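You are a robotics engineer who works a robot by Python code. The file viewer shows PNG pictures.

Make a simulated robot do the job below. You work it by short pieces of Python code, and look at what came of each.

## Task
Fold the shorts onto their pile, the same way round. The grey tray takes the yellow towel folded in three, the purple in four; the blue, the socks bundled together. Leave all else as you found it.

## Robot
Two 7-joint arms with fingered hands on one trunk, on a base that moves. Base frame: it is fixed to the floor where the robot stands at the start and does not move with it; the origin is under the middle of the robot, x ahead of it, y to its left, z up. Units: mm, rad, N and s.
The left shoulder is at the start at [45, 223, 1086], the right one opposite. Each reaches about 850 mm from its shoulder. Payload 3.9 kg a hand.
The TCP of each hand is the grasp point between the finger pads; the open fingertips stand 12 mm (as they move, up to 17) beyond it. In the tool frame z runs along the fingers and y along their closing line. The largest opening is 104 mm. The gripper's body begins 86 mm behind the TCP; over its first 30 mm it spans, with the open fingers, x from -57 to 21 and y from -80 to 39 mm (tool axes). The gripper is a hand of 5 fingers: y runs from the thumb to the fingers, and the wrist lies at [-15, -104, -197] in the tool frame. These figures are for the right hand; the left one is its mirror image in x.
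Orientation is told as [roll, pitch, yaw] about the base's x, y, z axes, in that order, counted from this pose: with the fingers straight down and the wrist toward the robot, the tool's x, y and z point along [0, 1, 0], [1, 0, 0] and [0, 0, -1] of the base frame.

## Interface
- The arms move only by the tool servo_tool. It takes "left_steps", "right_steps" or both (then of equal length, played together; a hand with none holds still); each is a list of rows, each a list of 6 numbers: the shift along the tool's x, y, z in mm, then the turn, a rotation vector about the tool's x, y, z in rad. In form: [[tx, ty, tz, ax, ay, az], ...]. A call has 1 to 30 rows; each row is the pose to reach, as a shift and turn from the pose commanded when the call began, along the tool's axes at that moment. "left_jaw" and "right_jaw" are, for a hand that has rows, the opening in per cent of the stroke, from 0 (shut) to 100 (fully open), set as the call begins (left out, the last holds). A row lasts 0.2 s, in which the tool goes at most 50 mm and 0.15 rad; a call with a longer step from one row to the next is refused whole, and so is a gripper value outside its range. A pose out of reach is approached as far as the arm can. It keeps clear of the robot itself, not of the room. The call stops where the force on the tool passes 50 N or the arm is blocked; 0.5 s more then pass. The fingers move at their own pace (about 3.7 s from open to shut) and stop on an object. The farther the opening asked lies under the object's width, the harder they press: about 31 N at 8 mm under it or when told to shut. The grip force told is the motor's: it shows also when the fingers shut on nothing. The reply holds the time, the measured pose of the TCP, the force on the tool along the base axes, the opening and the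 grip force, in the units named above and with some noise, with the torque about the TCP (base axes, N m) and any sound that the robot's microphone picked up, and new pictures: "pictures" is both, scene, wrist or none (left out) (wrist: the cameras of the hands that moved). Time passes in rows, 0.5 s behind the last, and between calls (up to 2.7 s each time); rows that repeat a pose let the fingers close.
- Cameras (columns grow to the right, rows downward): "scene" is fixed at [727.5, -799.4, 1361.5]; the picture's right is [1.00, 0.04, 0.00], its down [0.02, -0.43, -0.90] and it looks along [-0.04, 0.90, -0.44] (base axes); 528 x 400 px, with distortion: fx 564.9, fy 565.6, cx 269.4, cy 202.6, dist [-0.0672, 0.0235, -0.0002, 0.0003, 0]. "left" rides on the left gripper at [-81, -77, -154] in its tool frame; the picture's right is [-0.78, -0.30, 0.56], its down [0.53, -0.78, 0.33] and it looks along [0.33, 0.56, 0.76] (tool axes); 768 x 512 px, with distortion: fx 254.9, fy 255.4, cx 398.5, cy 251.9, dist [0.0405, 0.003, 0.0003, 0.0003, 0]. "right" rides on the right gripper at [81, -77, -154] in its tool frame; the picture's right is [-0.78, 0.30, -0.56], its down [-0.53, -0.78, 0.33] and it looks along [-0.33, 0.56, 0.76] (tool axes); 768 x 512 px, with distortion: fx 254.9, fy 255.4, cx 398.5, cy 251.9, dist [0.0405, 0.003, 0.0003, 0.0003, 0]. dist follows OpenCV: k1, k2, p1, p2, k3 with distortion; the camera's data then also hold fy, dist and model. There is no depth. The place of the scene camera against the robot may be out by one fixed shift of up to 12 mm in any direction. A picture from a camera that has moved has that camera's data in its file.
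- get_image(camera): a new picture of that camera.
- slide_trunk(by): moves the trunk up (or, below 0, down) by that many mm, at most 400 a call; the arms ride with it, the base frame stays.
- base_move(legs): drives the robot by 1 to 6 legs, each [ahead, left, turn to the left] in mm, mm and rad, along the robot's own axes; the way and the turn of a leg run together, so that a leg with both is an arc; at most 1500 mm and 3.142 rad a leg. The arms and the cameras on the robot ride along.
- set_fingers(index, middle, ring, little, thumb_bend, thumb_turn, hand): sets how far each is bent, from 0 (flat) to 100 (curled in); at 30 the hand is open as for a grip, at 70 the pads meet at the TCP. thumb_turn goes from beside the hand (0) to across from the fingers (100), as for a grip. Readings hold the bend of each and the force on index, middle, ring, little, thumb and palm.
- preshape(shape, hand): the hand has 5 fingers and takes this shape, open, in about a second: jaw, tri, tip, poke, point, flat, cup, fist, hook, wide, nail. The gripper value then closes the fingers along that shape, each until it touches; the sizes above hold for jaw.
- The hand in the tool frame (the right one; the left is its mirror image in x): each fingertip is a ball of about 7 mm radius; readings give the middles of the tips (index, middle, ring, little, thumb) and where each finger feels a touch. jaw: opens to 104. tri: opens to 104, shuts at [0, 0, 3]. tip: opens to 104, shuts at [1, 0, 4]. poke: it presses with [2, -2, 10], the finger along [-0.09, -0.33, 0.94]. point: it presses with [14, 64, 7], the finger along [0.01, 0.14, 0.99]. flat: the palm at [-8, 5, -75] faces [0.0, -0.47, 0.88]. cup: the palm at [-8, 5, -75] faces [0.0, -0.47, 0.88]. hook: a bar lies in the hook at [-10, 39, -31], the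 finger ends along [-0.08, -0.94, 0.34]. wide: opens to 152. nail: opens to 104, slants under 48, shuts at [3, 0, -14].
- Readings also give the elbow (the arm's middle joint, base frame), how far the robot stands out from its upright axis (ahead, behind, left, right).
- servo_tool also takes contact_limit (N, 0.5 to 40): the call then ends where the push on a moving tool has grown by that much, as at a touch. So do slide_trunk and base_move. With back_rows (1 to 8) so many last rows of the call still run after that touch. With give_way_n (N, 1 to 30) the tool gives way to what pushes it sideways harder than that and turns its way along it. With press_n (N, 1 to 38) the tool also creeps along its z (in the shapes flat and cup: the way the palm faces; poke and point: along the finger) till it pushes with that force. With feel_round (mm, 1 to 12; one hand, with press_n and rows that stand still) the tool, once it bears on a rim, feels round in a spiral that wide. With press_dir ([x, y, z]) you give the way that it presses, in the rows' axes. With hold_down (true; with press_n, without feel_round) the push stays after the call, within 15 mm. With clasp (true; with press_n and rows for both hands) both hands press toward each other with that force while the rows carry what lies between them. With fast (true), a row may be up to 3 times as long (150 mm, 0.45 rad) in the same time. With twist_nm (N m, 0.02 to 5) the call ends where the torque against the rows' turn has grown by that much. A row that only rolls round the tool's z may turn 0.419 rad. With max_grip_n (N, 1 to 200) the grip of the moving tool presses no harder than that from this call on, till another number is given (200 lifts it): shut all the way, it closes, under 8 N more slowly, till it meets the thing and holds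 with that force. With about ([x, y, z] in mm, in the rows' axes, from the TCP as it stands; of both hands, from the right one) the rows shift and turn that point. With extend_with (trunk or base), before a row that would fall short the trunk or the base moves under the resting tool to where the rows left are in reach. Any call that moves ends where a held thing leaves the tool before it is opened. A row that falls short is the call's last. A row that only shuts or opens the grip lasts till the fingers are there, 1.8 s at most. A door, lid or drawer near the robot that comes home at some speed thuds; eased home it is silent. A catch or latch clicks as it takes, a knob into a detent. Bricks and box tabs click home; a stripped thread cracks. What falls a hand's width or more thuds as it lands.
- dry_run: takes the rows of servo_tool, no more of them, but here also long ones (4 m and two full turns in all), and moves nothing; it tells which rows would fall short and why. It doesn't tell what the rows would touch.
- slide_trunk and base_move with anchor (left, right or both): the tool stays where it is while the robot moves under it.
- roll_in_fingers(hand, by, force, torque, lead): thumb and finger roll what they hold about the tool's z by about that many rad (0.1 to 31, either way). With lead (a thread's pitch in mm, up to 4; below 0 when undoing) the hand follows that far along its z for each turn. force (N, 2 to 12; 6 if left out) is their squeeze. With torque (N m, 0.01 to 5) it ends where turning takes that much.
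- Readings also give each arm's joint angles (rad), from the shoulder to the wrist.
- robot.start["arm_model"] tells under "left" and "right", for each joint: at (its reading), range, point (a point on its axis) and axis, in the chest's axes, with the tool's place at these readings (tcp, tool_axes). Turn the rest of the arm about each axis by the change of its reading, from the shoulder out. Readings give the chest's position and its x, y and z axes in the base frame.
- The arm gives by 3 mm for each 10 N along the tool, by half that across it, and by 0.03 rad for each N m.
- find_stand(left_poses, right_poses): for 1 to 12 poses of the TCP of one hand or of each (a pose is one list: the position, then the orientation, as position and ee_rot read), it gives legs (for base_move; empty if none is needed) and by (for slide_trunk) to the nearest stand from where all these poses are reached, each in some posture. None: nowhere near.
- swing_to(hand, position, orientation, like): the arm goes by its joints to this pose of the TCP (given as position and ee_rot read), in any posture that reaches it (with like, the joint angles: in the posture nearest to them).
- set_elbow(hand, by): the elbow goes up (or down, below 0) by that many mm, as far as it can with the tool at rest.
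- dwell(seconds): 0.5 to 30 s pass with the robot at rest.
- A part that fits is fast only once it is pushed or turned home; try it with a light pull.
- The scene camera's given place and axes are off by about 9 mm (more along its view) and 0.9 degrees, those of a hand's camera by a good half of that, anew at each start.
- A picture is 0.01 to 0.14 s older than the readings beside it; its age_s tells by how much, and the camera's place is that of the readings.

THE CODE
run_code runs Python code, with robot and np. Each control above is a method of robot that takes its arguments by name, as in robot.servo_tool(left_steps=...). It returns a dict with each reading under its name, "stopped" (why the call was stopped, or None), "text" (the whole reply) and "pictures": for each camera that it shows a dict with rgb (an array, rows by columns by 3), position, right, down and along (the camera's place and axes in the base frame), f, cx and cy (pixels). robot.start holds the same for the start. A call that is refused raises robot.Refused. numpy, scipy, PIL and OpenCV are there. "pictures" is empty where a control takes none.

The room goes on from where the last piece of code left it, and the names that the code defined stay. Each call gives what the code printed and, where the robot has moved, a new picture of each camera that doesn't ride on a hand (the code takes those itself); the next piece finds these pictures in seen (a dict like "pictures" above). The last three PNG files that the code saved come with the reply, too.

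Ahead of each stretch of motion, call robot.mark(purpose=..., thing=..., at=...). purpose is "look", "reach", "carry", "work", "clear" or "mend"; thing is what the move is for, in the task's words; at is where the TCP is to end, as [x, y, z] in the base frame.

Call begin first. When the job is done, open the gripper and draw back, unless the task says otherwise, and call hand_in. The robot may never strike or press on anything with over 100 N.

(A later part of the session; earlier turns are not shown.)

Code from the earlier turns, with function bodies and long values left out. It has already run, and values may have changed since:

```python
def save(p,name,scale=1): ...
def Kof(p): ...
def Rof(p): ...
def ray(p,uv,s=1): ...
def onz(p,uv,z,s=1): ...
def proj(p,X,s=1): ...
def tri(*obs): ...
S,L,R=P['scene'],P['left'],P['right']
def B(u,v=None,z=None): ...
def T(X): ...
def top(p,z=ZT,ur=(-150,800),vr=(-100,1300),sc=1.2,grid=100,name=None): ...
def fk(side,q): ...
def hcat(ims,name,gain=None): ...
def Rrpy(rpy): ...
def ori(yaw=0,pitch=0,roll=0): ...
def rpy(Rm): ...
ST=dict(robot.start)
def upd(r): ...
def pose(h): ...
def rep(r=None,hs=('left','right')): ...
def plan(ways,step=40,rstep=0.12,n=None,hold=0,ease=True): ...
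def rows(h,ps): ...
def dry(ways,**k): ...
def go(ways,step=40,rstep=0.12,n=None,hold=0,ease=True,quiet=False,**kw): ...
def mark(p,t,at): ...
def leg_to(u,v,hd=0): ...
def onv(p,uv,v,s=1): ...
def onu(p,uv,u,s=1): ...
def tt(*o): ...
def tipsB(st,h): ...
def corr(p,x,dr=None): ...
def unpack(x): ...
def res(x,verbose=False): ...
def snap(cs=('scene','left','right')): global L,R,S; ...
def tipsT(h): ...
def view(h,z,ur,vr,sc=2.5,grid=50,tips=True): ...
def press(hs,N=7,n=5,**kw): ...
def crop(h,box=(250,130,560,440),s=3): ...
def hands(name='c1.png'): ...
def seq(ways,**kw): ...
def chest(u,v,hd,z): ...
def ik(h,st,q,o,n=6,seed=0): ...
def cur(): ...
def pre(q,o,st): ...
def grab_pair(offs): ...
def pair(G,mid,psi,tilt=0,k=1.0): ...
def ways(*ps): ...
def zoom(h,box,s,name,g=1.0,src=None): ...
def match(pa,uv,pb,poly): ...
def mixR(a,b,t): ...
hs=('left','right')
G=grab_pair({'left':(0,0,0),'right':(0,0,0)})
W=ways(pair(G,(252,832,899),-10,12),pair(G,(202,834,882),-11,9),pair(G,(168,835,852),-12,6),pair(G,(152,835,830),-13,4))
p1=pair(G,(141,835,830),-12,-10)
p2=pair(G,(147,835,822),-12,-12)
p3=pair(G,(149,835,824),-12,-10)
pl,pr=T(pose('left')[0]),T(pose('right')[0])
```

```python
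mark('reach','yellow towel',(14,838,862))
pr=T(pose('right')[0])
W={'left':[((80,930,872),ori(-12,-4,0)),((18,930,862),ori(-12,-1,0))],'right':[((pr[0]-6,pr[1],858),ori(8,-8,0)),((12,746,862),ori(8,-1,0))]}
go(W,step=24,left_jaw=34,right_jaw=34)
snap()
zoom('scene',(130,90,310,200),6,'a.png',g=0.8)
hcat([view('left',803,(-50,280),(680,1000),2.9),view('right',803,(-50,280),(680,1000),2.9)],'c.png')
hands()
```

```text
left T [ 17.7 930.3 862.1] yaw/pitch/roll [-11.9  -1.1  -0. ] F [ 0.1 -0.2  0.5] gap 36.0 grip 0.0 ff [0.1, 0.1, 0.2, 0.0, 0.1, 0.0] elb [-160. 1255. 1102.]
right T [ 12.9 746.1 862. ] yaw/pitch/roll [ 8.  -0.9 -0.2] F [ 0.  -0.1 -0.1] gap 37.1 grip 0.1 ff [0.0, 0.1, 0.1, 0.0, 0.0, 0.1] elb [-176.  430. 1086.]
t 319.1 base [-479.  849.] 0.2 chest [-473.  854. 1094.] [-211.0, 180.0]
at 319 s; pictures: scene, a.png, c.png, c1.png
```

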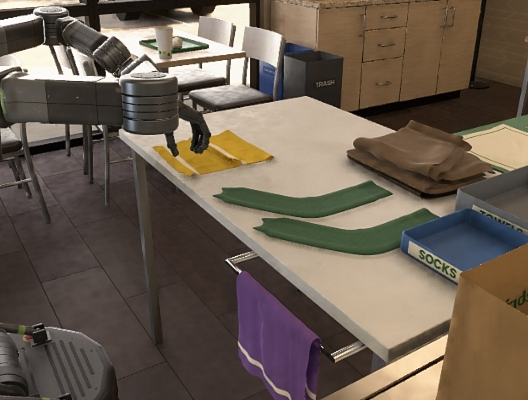

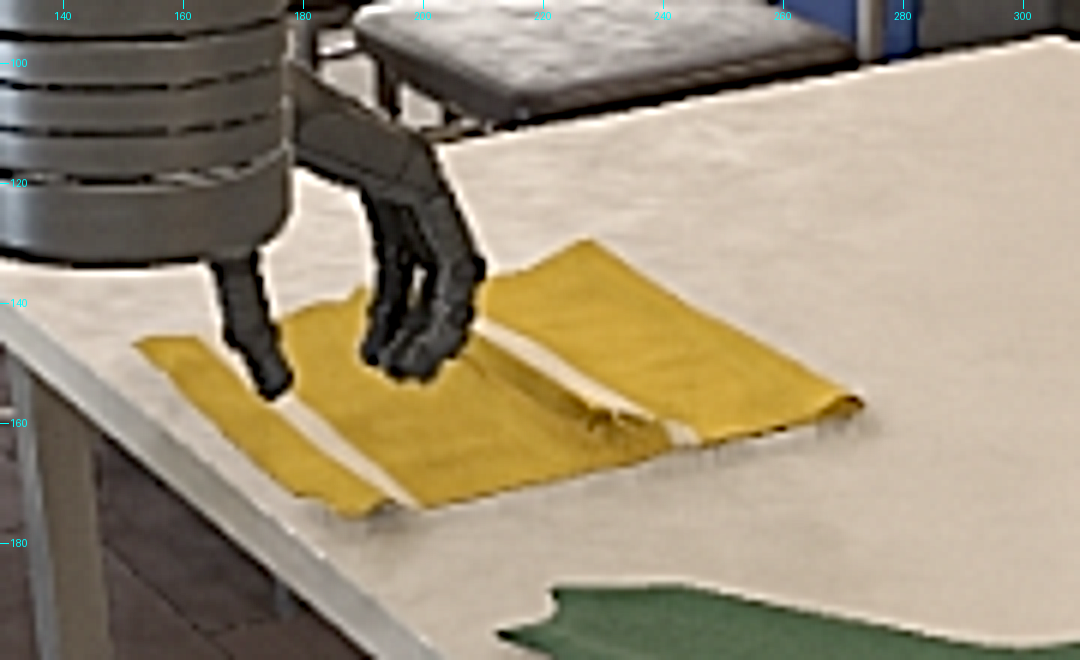

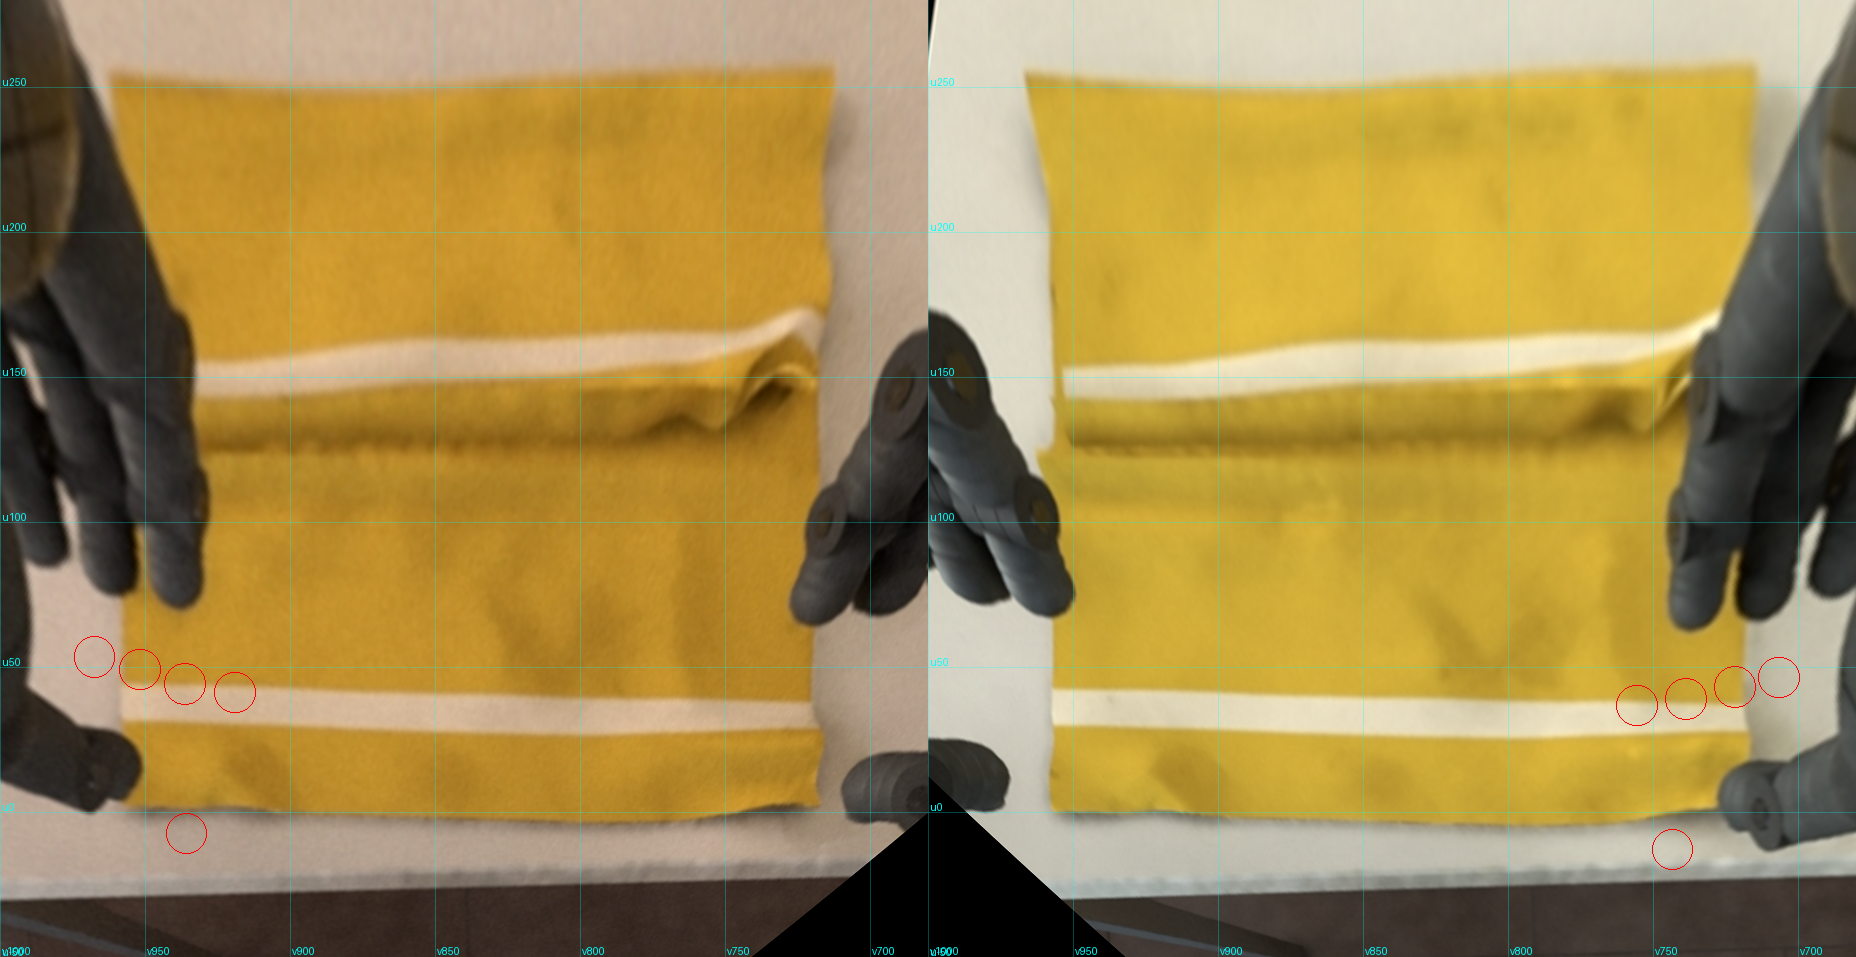

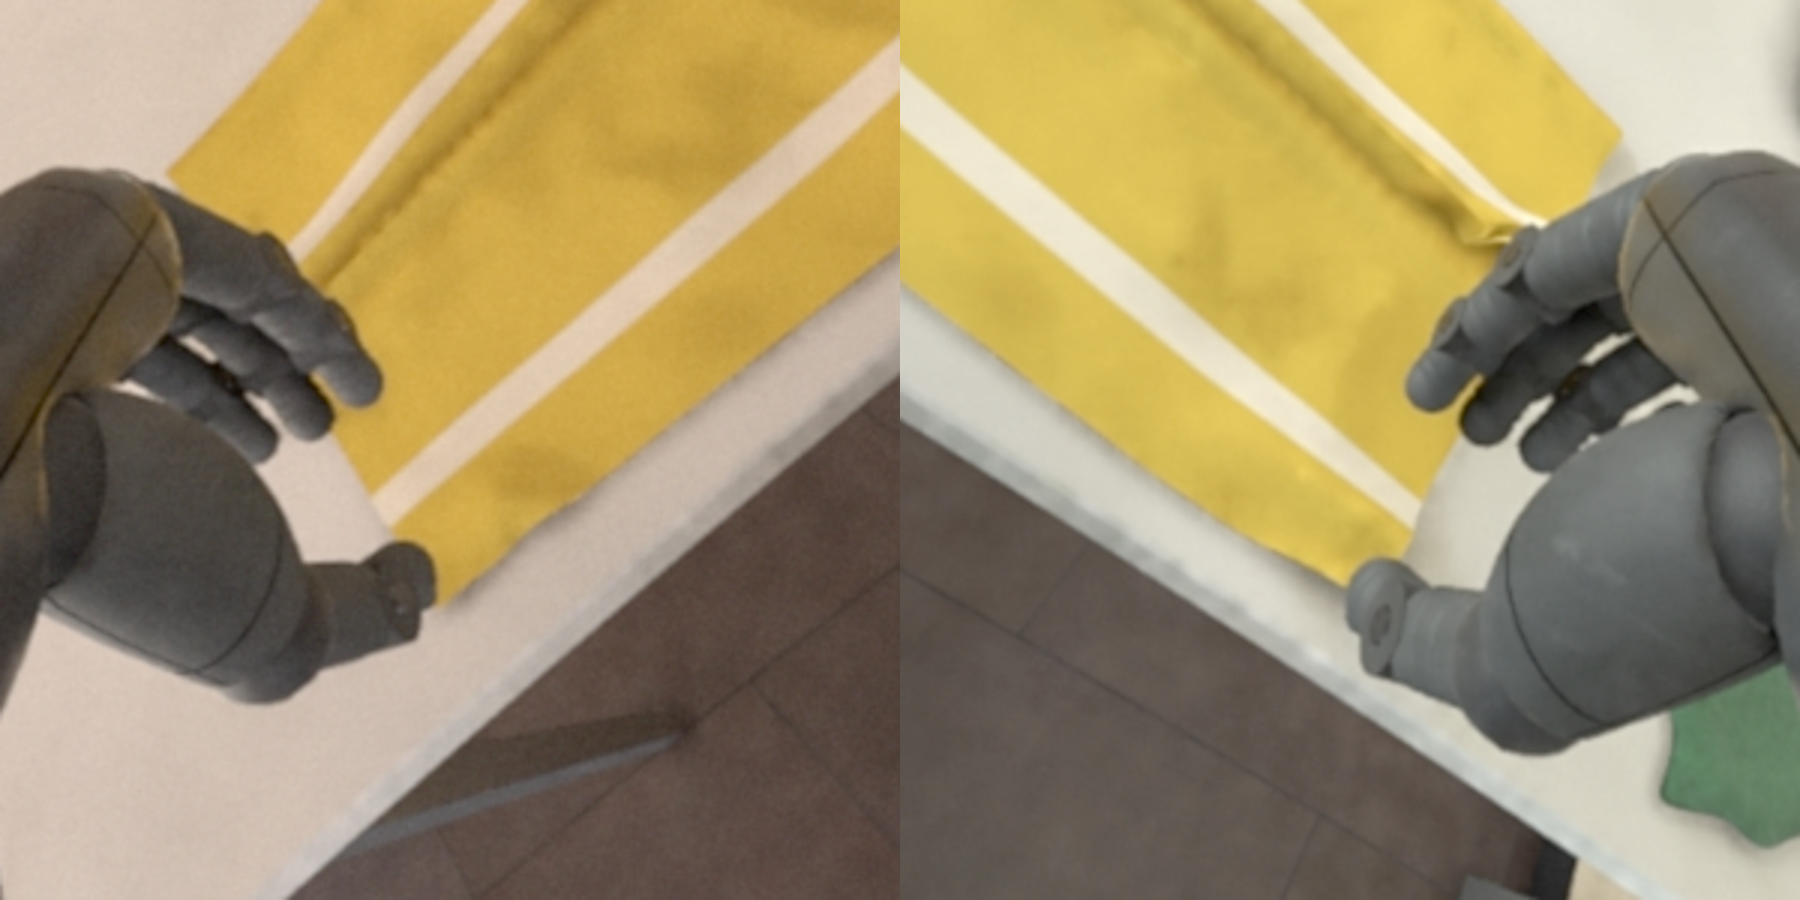

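```python
mark('reach','yellow towel',(16,838,814))
go({'left':[((17,930,821),ori(-12,-1,0))],'right':[((15,746,821),ori(8,-1,0))]},step=20,quiet=True)
press(hs,6,6)
mark('work','yellow towel',(16,838,814))
press(hs,6,10,left_jaw=0,right_jaw=0,max_grip_n=8)
snap();hands()
zoom('scene',(130,90,310,200),6,'a.png',g=0.8)
print(ST['left_fingertips'],ST['right_fingertips'])
```

```text
left T [ 17.3 929.6 812.9] yaw/pitch/roll [-11.9  -0.6  -0.1] F [0.2 0.3 7.4] gap 34.9 grip 0.1 ff [0.0, 0.0, 0.0, 0.0, 0.0, 0.0] elb [-159. 1252. 1071.]
right T [ 15.6 746.7 812.7] yaw/pitch/roll [ 8.  -0.4 -0.2] F [ 0.2 -0.8  7.4] gap 36.0 grip 0.1 ff [0.2, 0.1, 0.1, 0.1, 0.1, 0.0] elb [-176.  433. 1057.]
t 322.4 base [-479.  849.] 0.2 chest [-475.  854. 1094.] [-211.0, 180.0]
left T [ 16.4 928.6 812.7] yaw/pitch/roll [-11.9  -0.9  -0.1] F [-0.5 -1.6  5.8] gap 0.0 grip 8.0 ff [0.1, 0.1, 0.1, 0.1, 0.0, 0.0] elb [-158. 1252. 1071.]
right T [ 14.8 746.9 813.3] yaw/pitch/roll [ 8.1 -0.8 -0.1] F [-0.5  1.   6. ] gap 0.0 grip 8.2 ff [0.0, 0.0, 0.0, 0.0, 0.0, 0.1] elb [-176.  433. 1057.]
t 326.5 base [-479.  849.] 0.2 chest [-475.  854. 1094.] [-211.0, 180.0]
[[-6.9, 3.2, 4.0], [11.8, 2.4, 5.6], [28.3, -1.2, 0.2], [42.1, 2.0, -12.3], [-0.7, -10.0, 2.4]] [[5.5, 3.1, 4.2], [-11.1, 0.8, 4.2], [-26.7, 0.0, 0.0], [-43.0, 1.9, -12.5], [-0.3, -9.6, 4.0]]
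at 327 s; pictures: scene, c1.png, a.png
```

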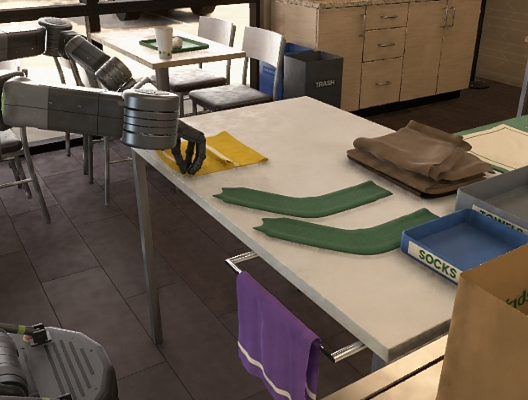

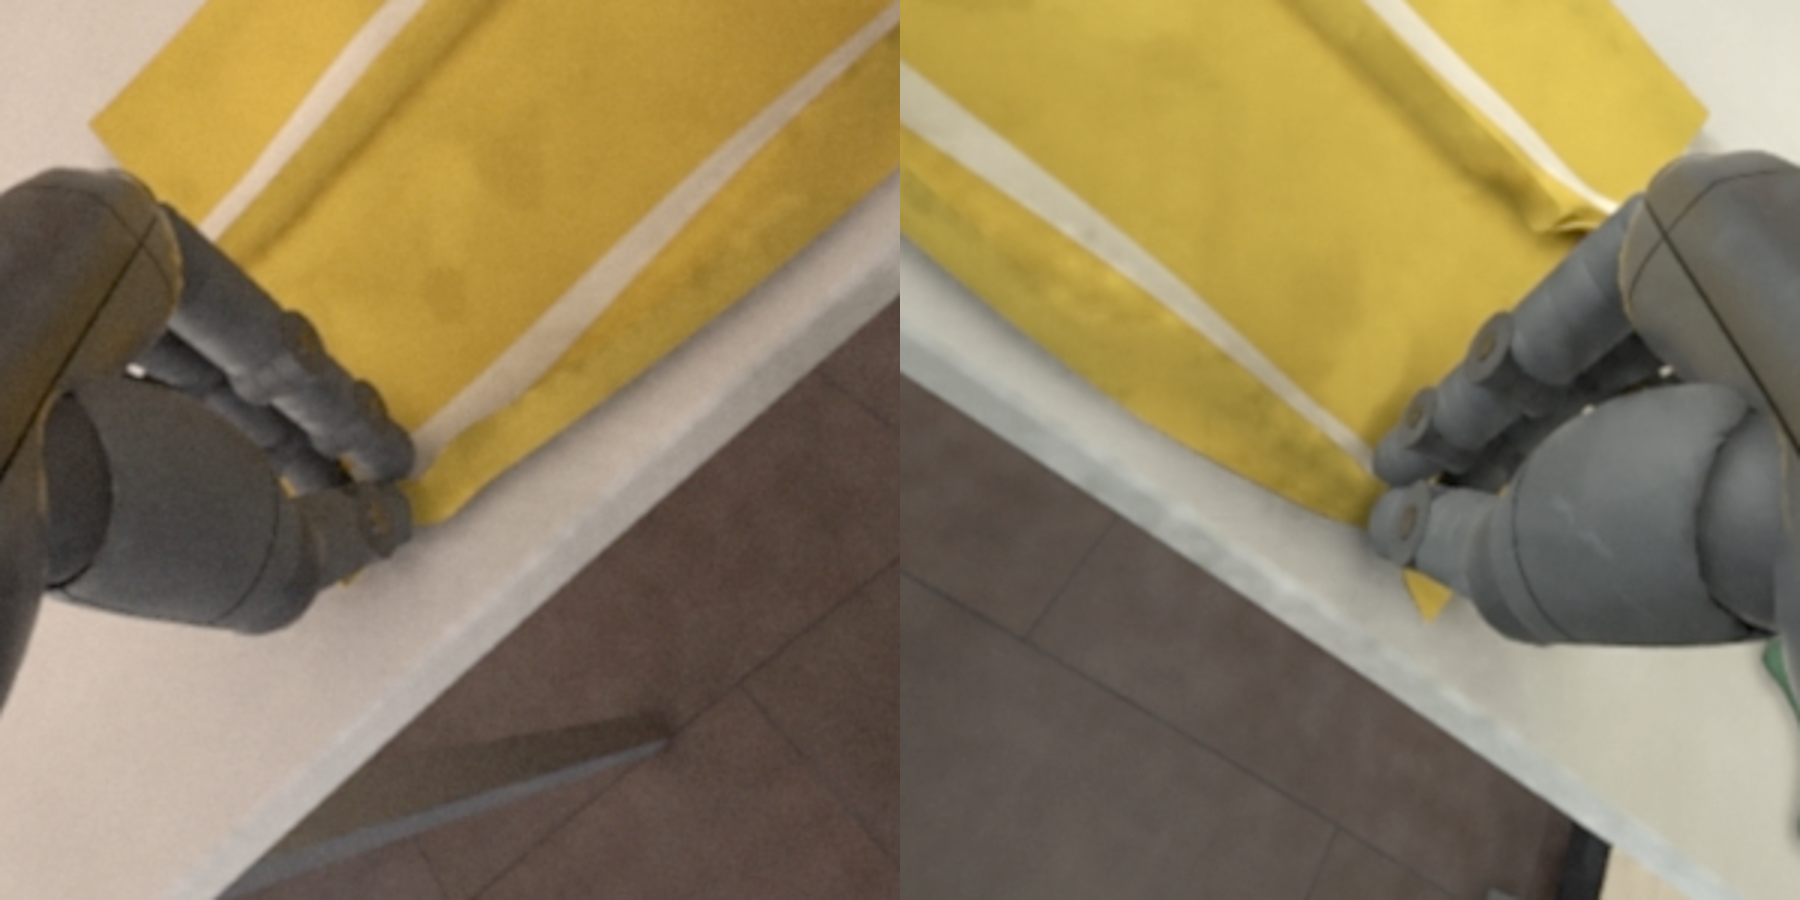

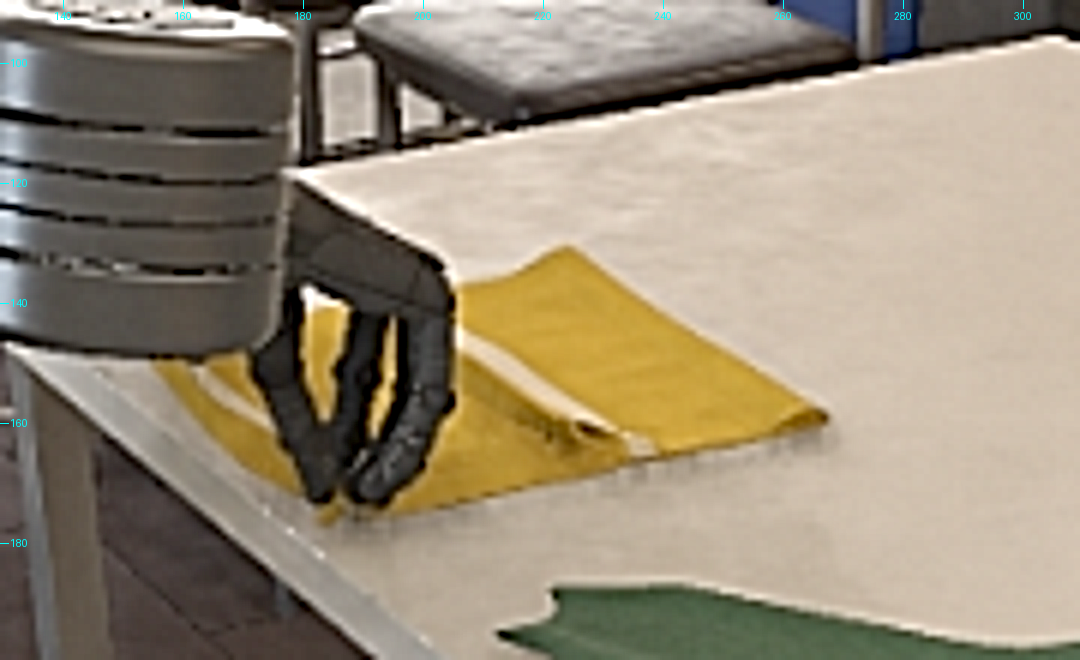

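```python
G=grab_pair({'left':(0,0,0),'right':(0,0,0)})
mark('work','yellow towel',(203,836,832))
W=ways(pair(G,(26,838,846),0),pair(G,(58,838,882),0),pair(G,(108,837,898),0,-3),pair(G,(160,837,884),0,-6),pair(G,(192,836,855),0,-9),pair(G,(203,836,833),0,-10))
go(W,step=18)
snap();hands()
zoom('scene',(130,90,310,200),6,'a.png',g=0.8)
hcat([view('left',808,(50,300),(680,1000),2.9),view('right',808,(50,300),(680,1000),2.9)],'c.png')
```

```text
pinches {'left': array([ 16.352, 928.565, 812.7  ]), 'right': array([ 14.799, 746.896, 813.3  ])} mid [ 15.576 837.731 813.   ]
left T [204.4 927.1 828.4] yaw/pitch/roll [-12.5 -11.   -2.1] F [-0.1  0.1  0.4] gap 0.0 grip 2.7 ff [0.1, 0.1, 0.0, 0.1, 0.0, 0.0] elb [-113. 1125. 1068.]
right T [202.4 744.5 830. ] yaw/pitch/roll [  8.3 -10.6   1.5] F [-0.1  0.1  0.2] gap 0.0 grip 7.8 ff [0.0, 0.1, 0.1, 0.0, 0.0, 0.0] elb [-119.  552. 1064.]
t 330.4 base [-479.  849.] 0.2 chest [-472.  854. 1096.] [-211.0, 180.0]
at 331 s; pictures: scene, c1.png, a.png, c.png
```

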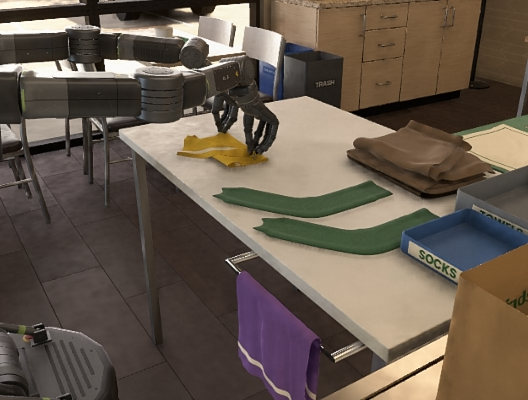

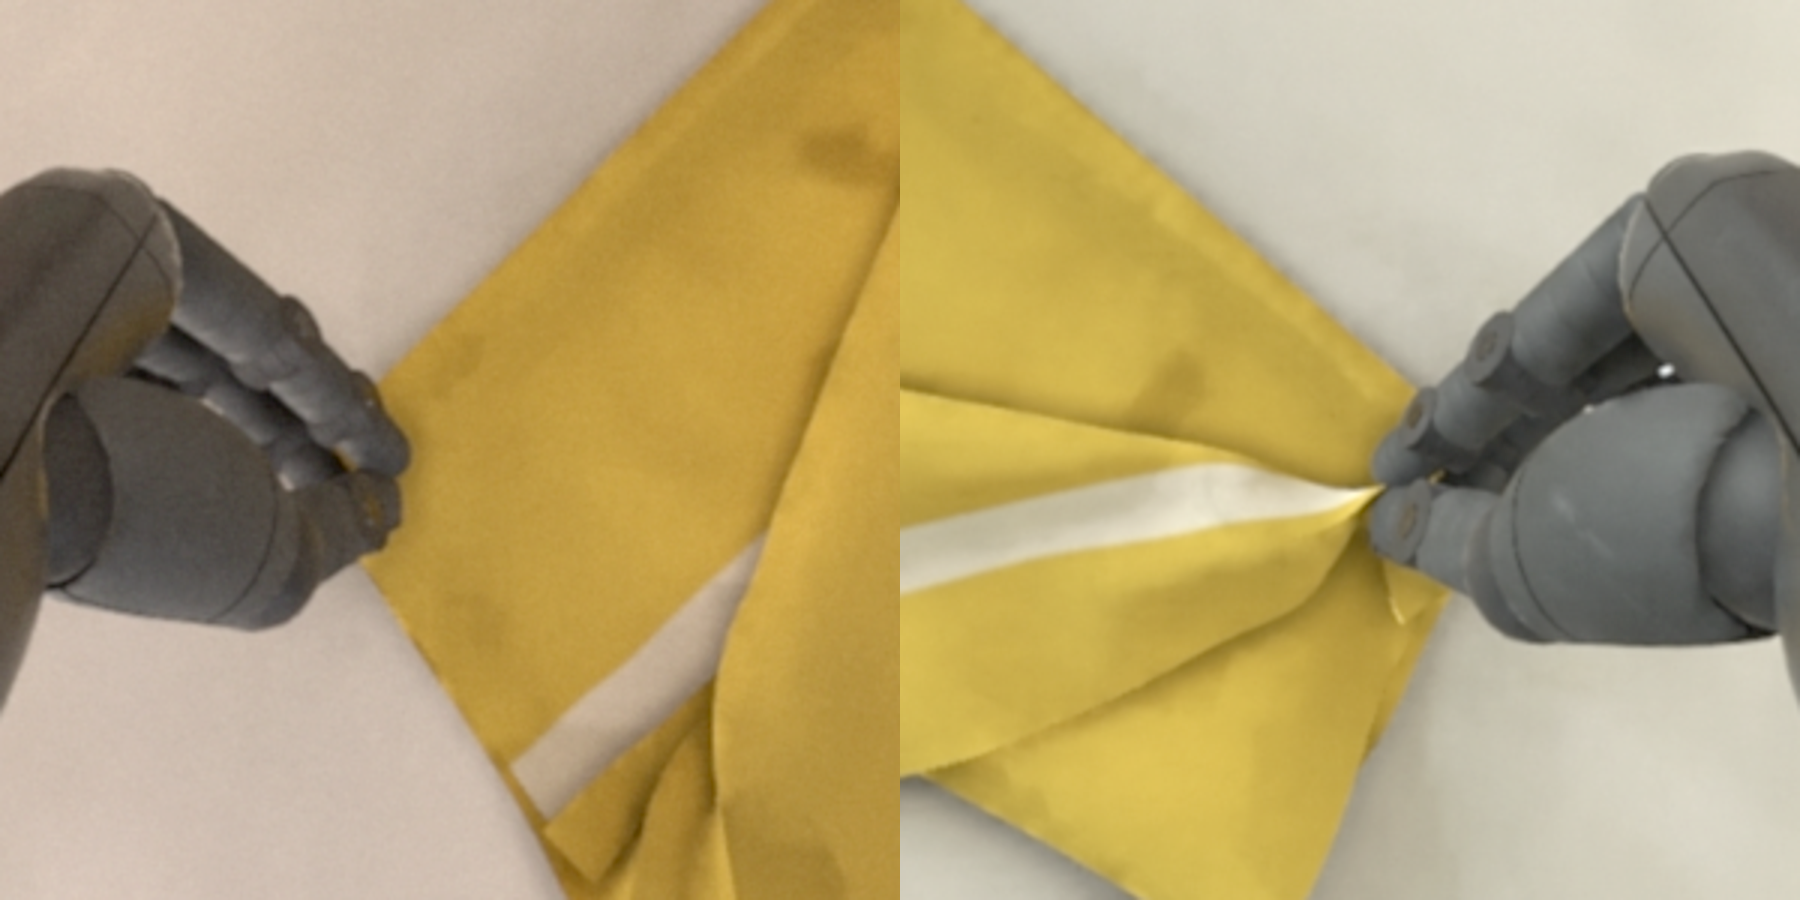

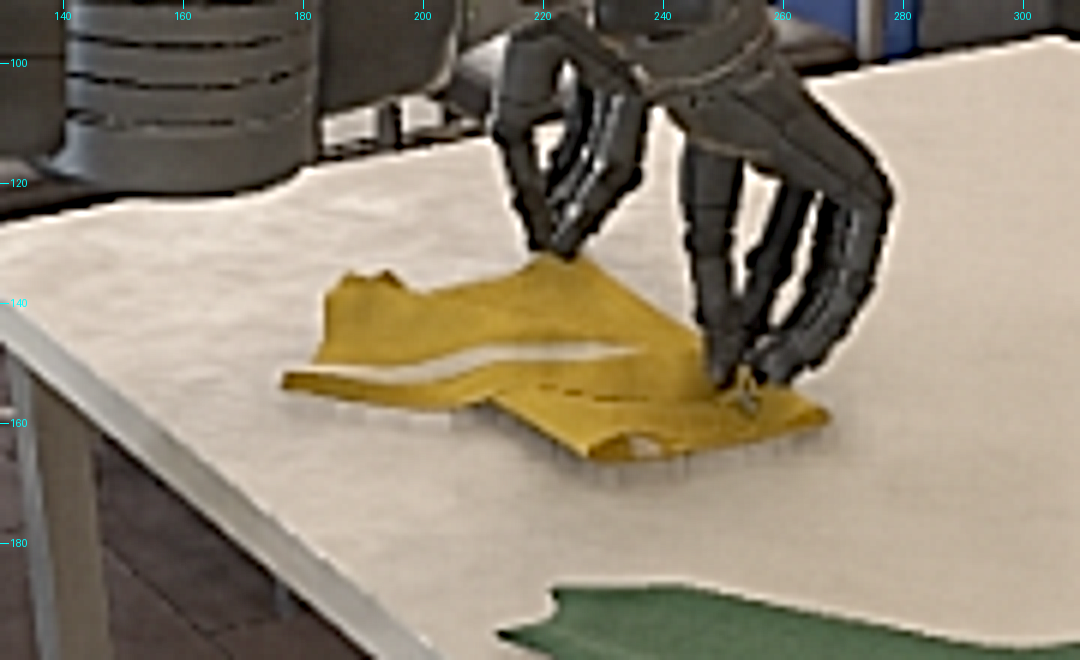

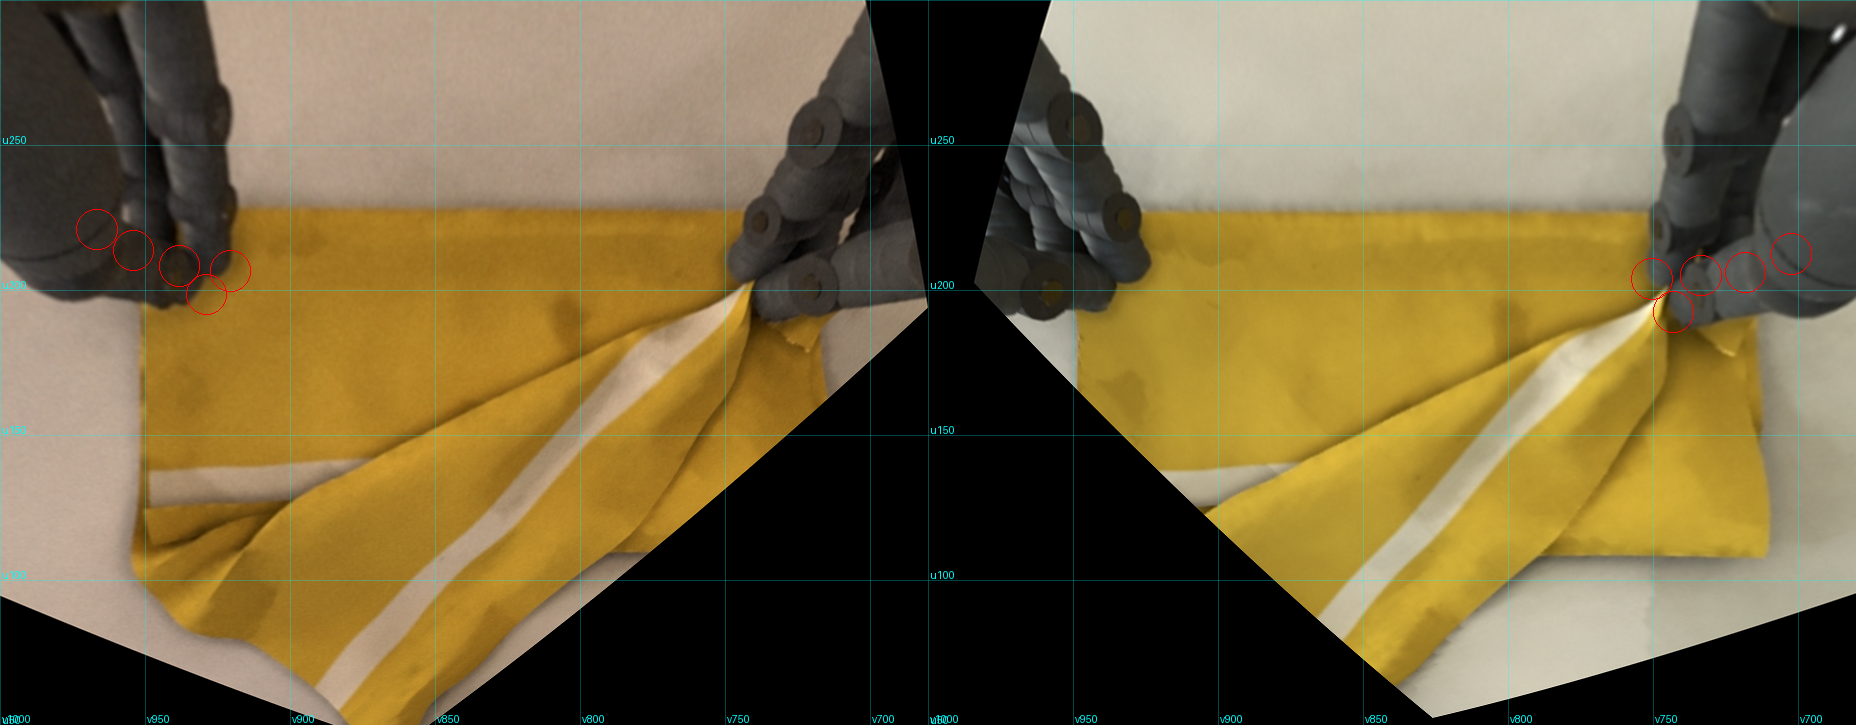

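```python
mark('mend','yellow towel',(55,885,880))
W={'left':[((185,930,872),ori(-8,-6,0)),((55,885,885),ori(15,-1,0))]}
d=dry(W,step=30)
if 'every row' in d['text']:
    go(W,step=30,left_jaw=45)
    snap()
    zoom('scene',(130,90,310,200),6,'a.png',g=0.8)
    view('left',803,(-50,280),(680,1000),3.5).save('c.png')
    save(L,'b.png',2)
```

```text
9 rows: every row is in reach
left T [ 55.1 884.4 884.9] yaw/pitch/roll [15.5 -0.6  0.1] F [ 0.4 -0.   0.4] gap 45.4 grip 0.1 ff [0.0, 0.0, 0.0, 0.1, 0.0, 0.0] elb [-121. 1164. 1122.]
t 332.8 base [-479.  849.] 0.2 chest [-472.  854. 1094.] [-211.0, 180.0]
at 333 s; pictures: scene, a.png, c.png, b.png
```

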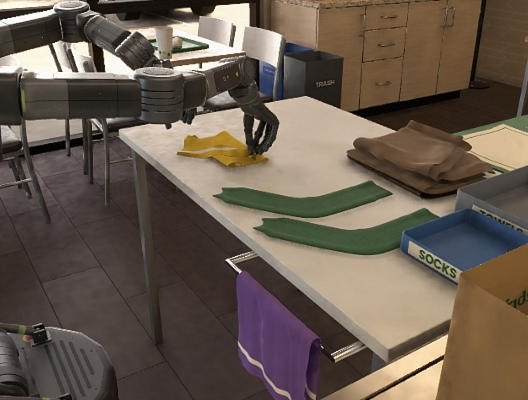

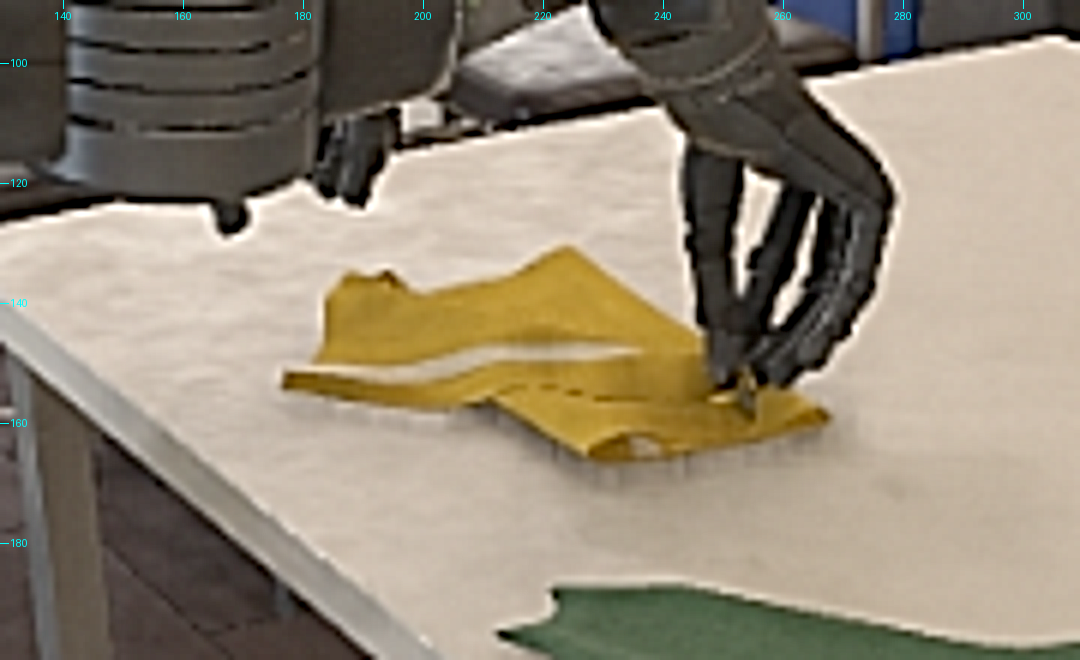

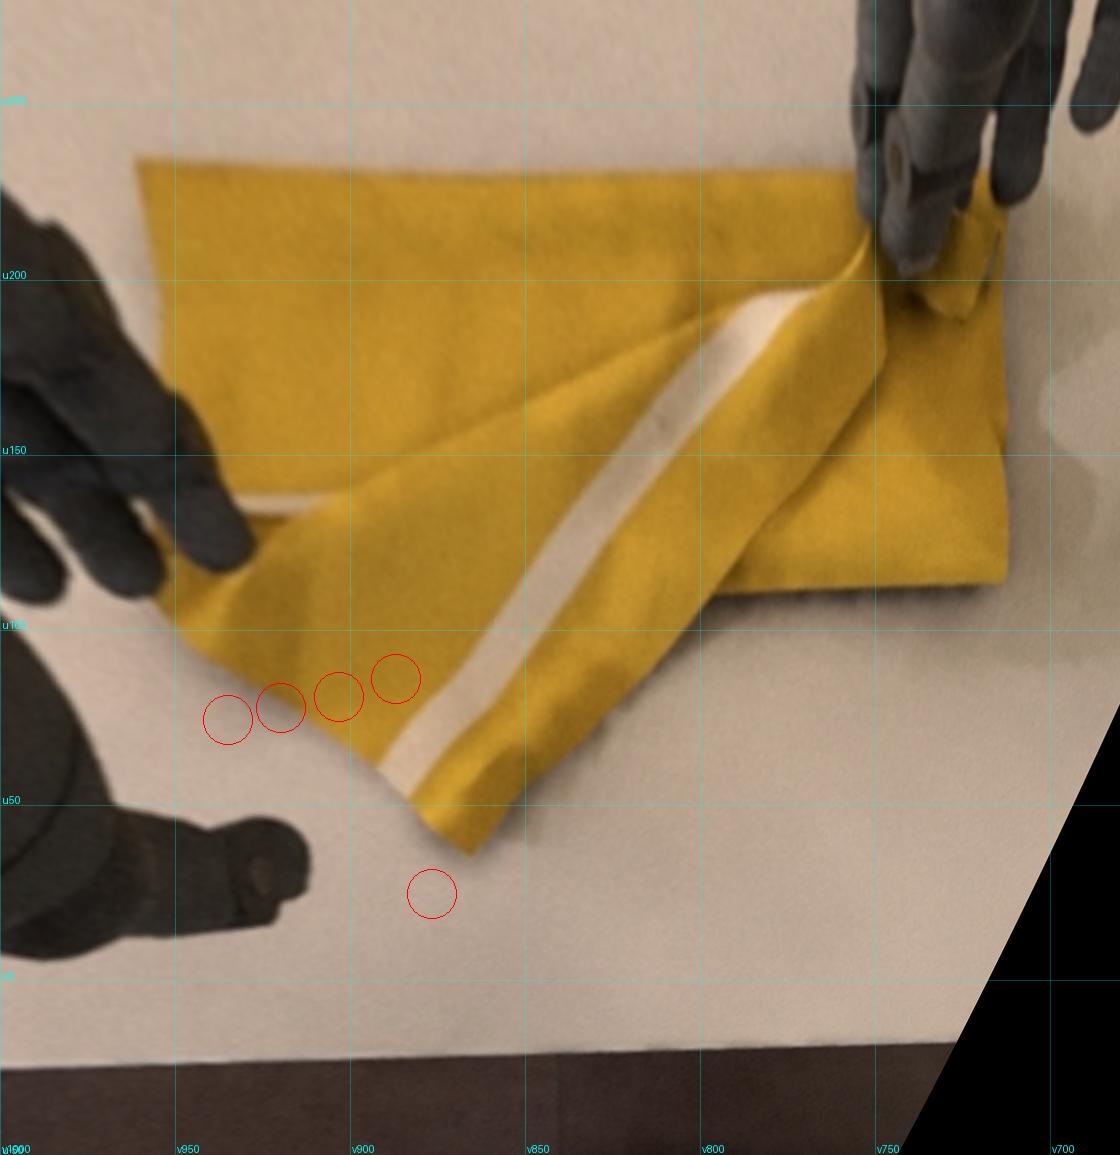

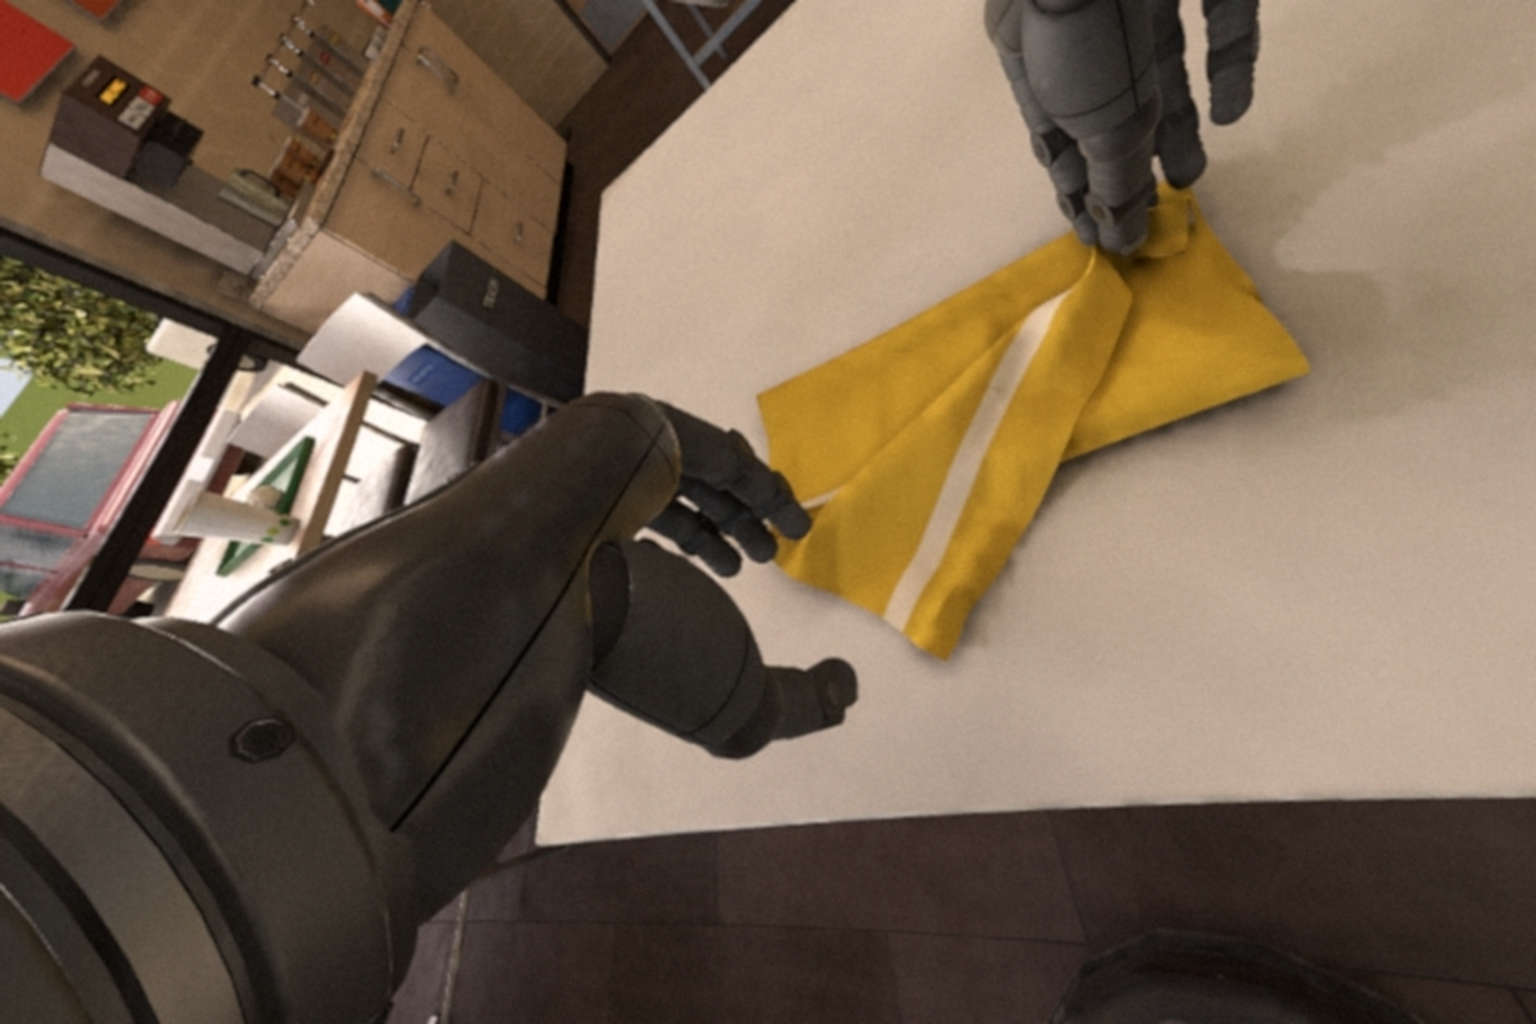

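```python
mark('mend','yellow towel',(68,860,814))
W={'left':[((67,861,846),ori(38,-1,0)),((68,860,822),ori(40,-1,0))]}
d=dry(W,step=20)
if 'every row' in d['text']:
    go(W,step=20,left_jaw=40)
    press(('left',),6,6)
    press(('left',),6,10,left_jaw=0,max_grip_n=12)
    snap();hands()
    zoom('scene',(130,90,310,200),6,'a.png',g=0.8)
    print(ST['left_fingertips'],ST['right_fingertips'])
```

```text
7 rows: every row is in reach
left T [ 67.4 859.8 821.9] yaw/pitch/roll [39.9 -1.2 -0.1] F [ 0.2 -0.   0.6] gap 41.8 grip 0.0 ff [0.1, 0.1, 0.1, 0.0, 0.0, 0.0] elb [-109. 1092. 1081.]
t 334.6 base [-479.  849.] 0.2 chest [-473.  854. 1096.] [-211.0, 180.0]
left T [ 67.8 859.  812.6] yaw/pitch/roll [40.  -0.8 -0.2] F [-0.4  0.3  6.4] gap 42.1 grip 0.1 ff [0.1, 0.0, 0.0, 0.1, 0.1, 0.0] elb [-109. 1090. 1075.]
t 336.3 base [-479.  849.] 0.2 chest [-473.  854. 1096.] [-211.0, 180.0]
left T [ 67.4 858.8 813.7] yaw/pitch/roll [40.  -1.1 -0.3] F [ 0.1 -0.7  6.3] gap 0.0 grip 12.4 ff [0.0, 0.0, 0.0, 0.0, 0.0, 0.0] elb [-109. 1092. 1075.]
t 340.8 base [-479.  849.] 0.2 chest [-473.  854. 1096.] [-211.0, 180.0]
[[-5.7, 3.5, 4.0], [10.7, 3.7, 5.1], [27.8, -0.1, 0.2], [42.9, 1.0, -12.8], [0.1, -10.2, 3.9]] [[5.5, 3.1, 4.2], [-11.4, 2.0, 4.5], [-26.7, 0.0, 0.0], [-43.0, 1.9, -12.5], [-0.3, -9.6, 4.0]]
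at 341 s; pictures: scene, c1.png, a.png
```

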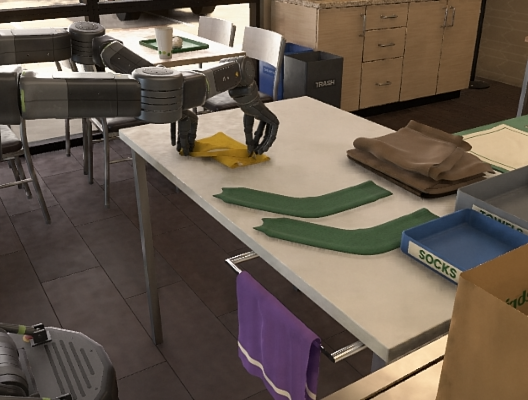

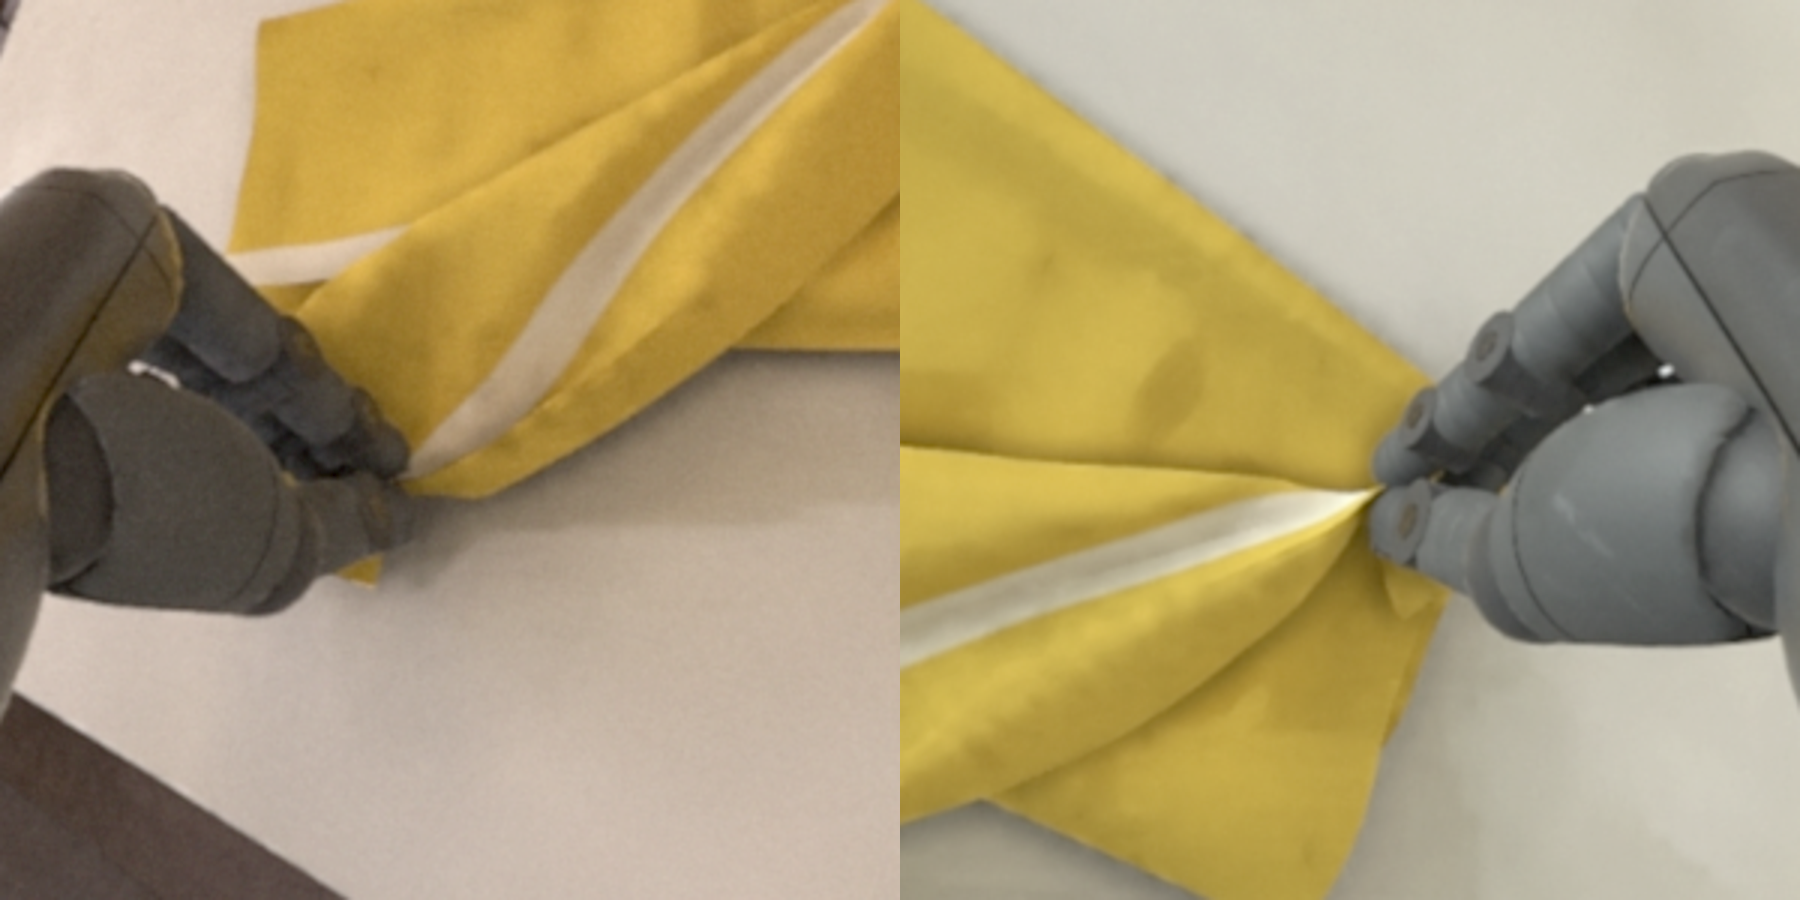

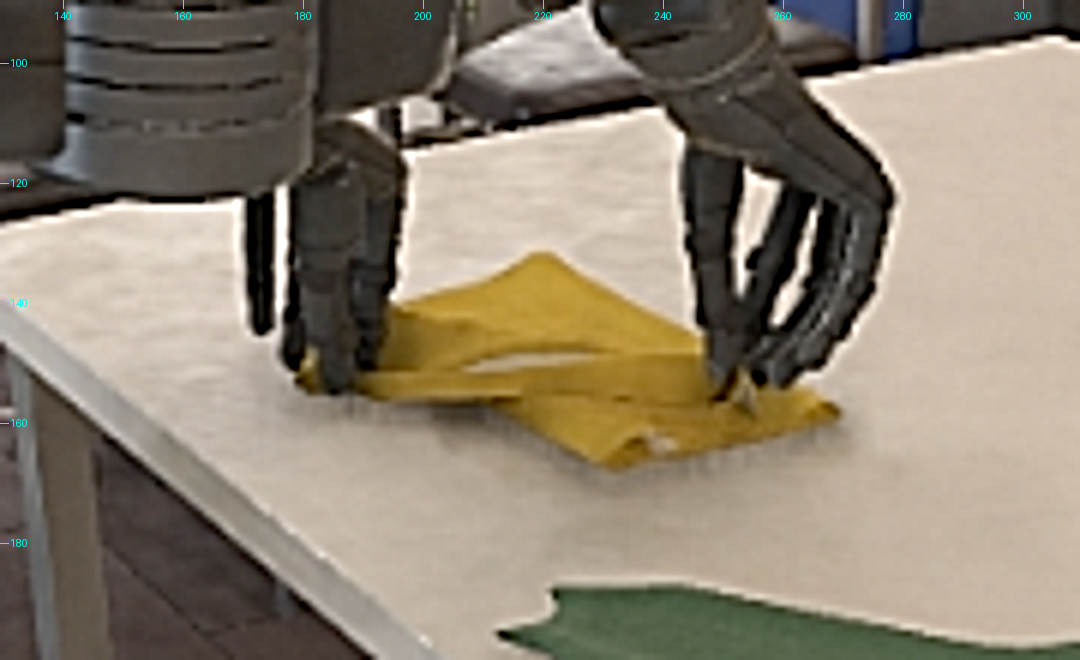

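```python
mark('work','yellow towel',(188,921,834))
W={'left':[((74,866,850),ori(33,-2,0)),((108,889,882),ori(18,-4,0)),((158,912,873),ori(2,-8,0)),((188,921,834),ori(-9,-10,0))]}
d=dry(W,step=20)
if 'every row' in d['text']:
    go(W,step=18)
    snap();hands()
    zoom('scene',(130,90,310,200),6,'a.png',g=0.8)
    hcat([view('left',808,(50,300),(680,1000),2.9),view('right',808,(50,300),(680,1000),2.9)],'c.png')
```

```text
12 rows: every row is in reach
left T [187.8 921.7 831.3] yaw/pitch/roll [ -9.1 -10.2   0.2] F [-0.1  0.2  0.2] gap 0.0 grip 12.1 ff [0.0, 0.1, 0.1, 0.1, 0.0, 0.0] elb [-114. 1138. 1070.]
t 343.9 base [-479.  849.] 0.2 chest [-472.  854. 1094.] [-211.0, 180.0]
at 344 s; pictures: scene, c1.png, a.png, c.png
```

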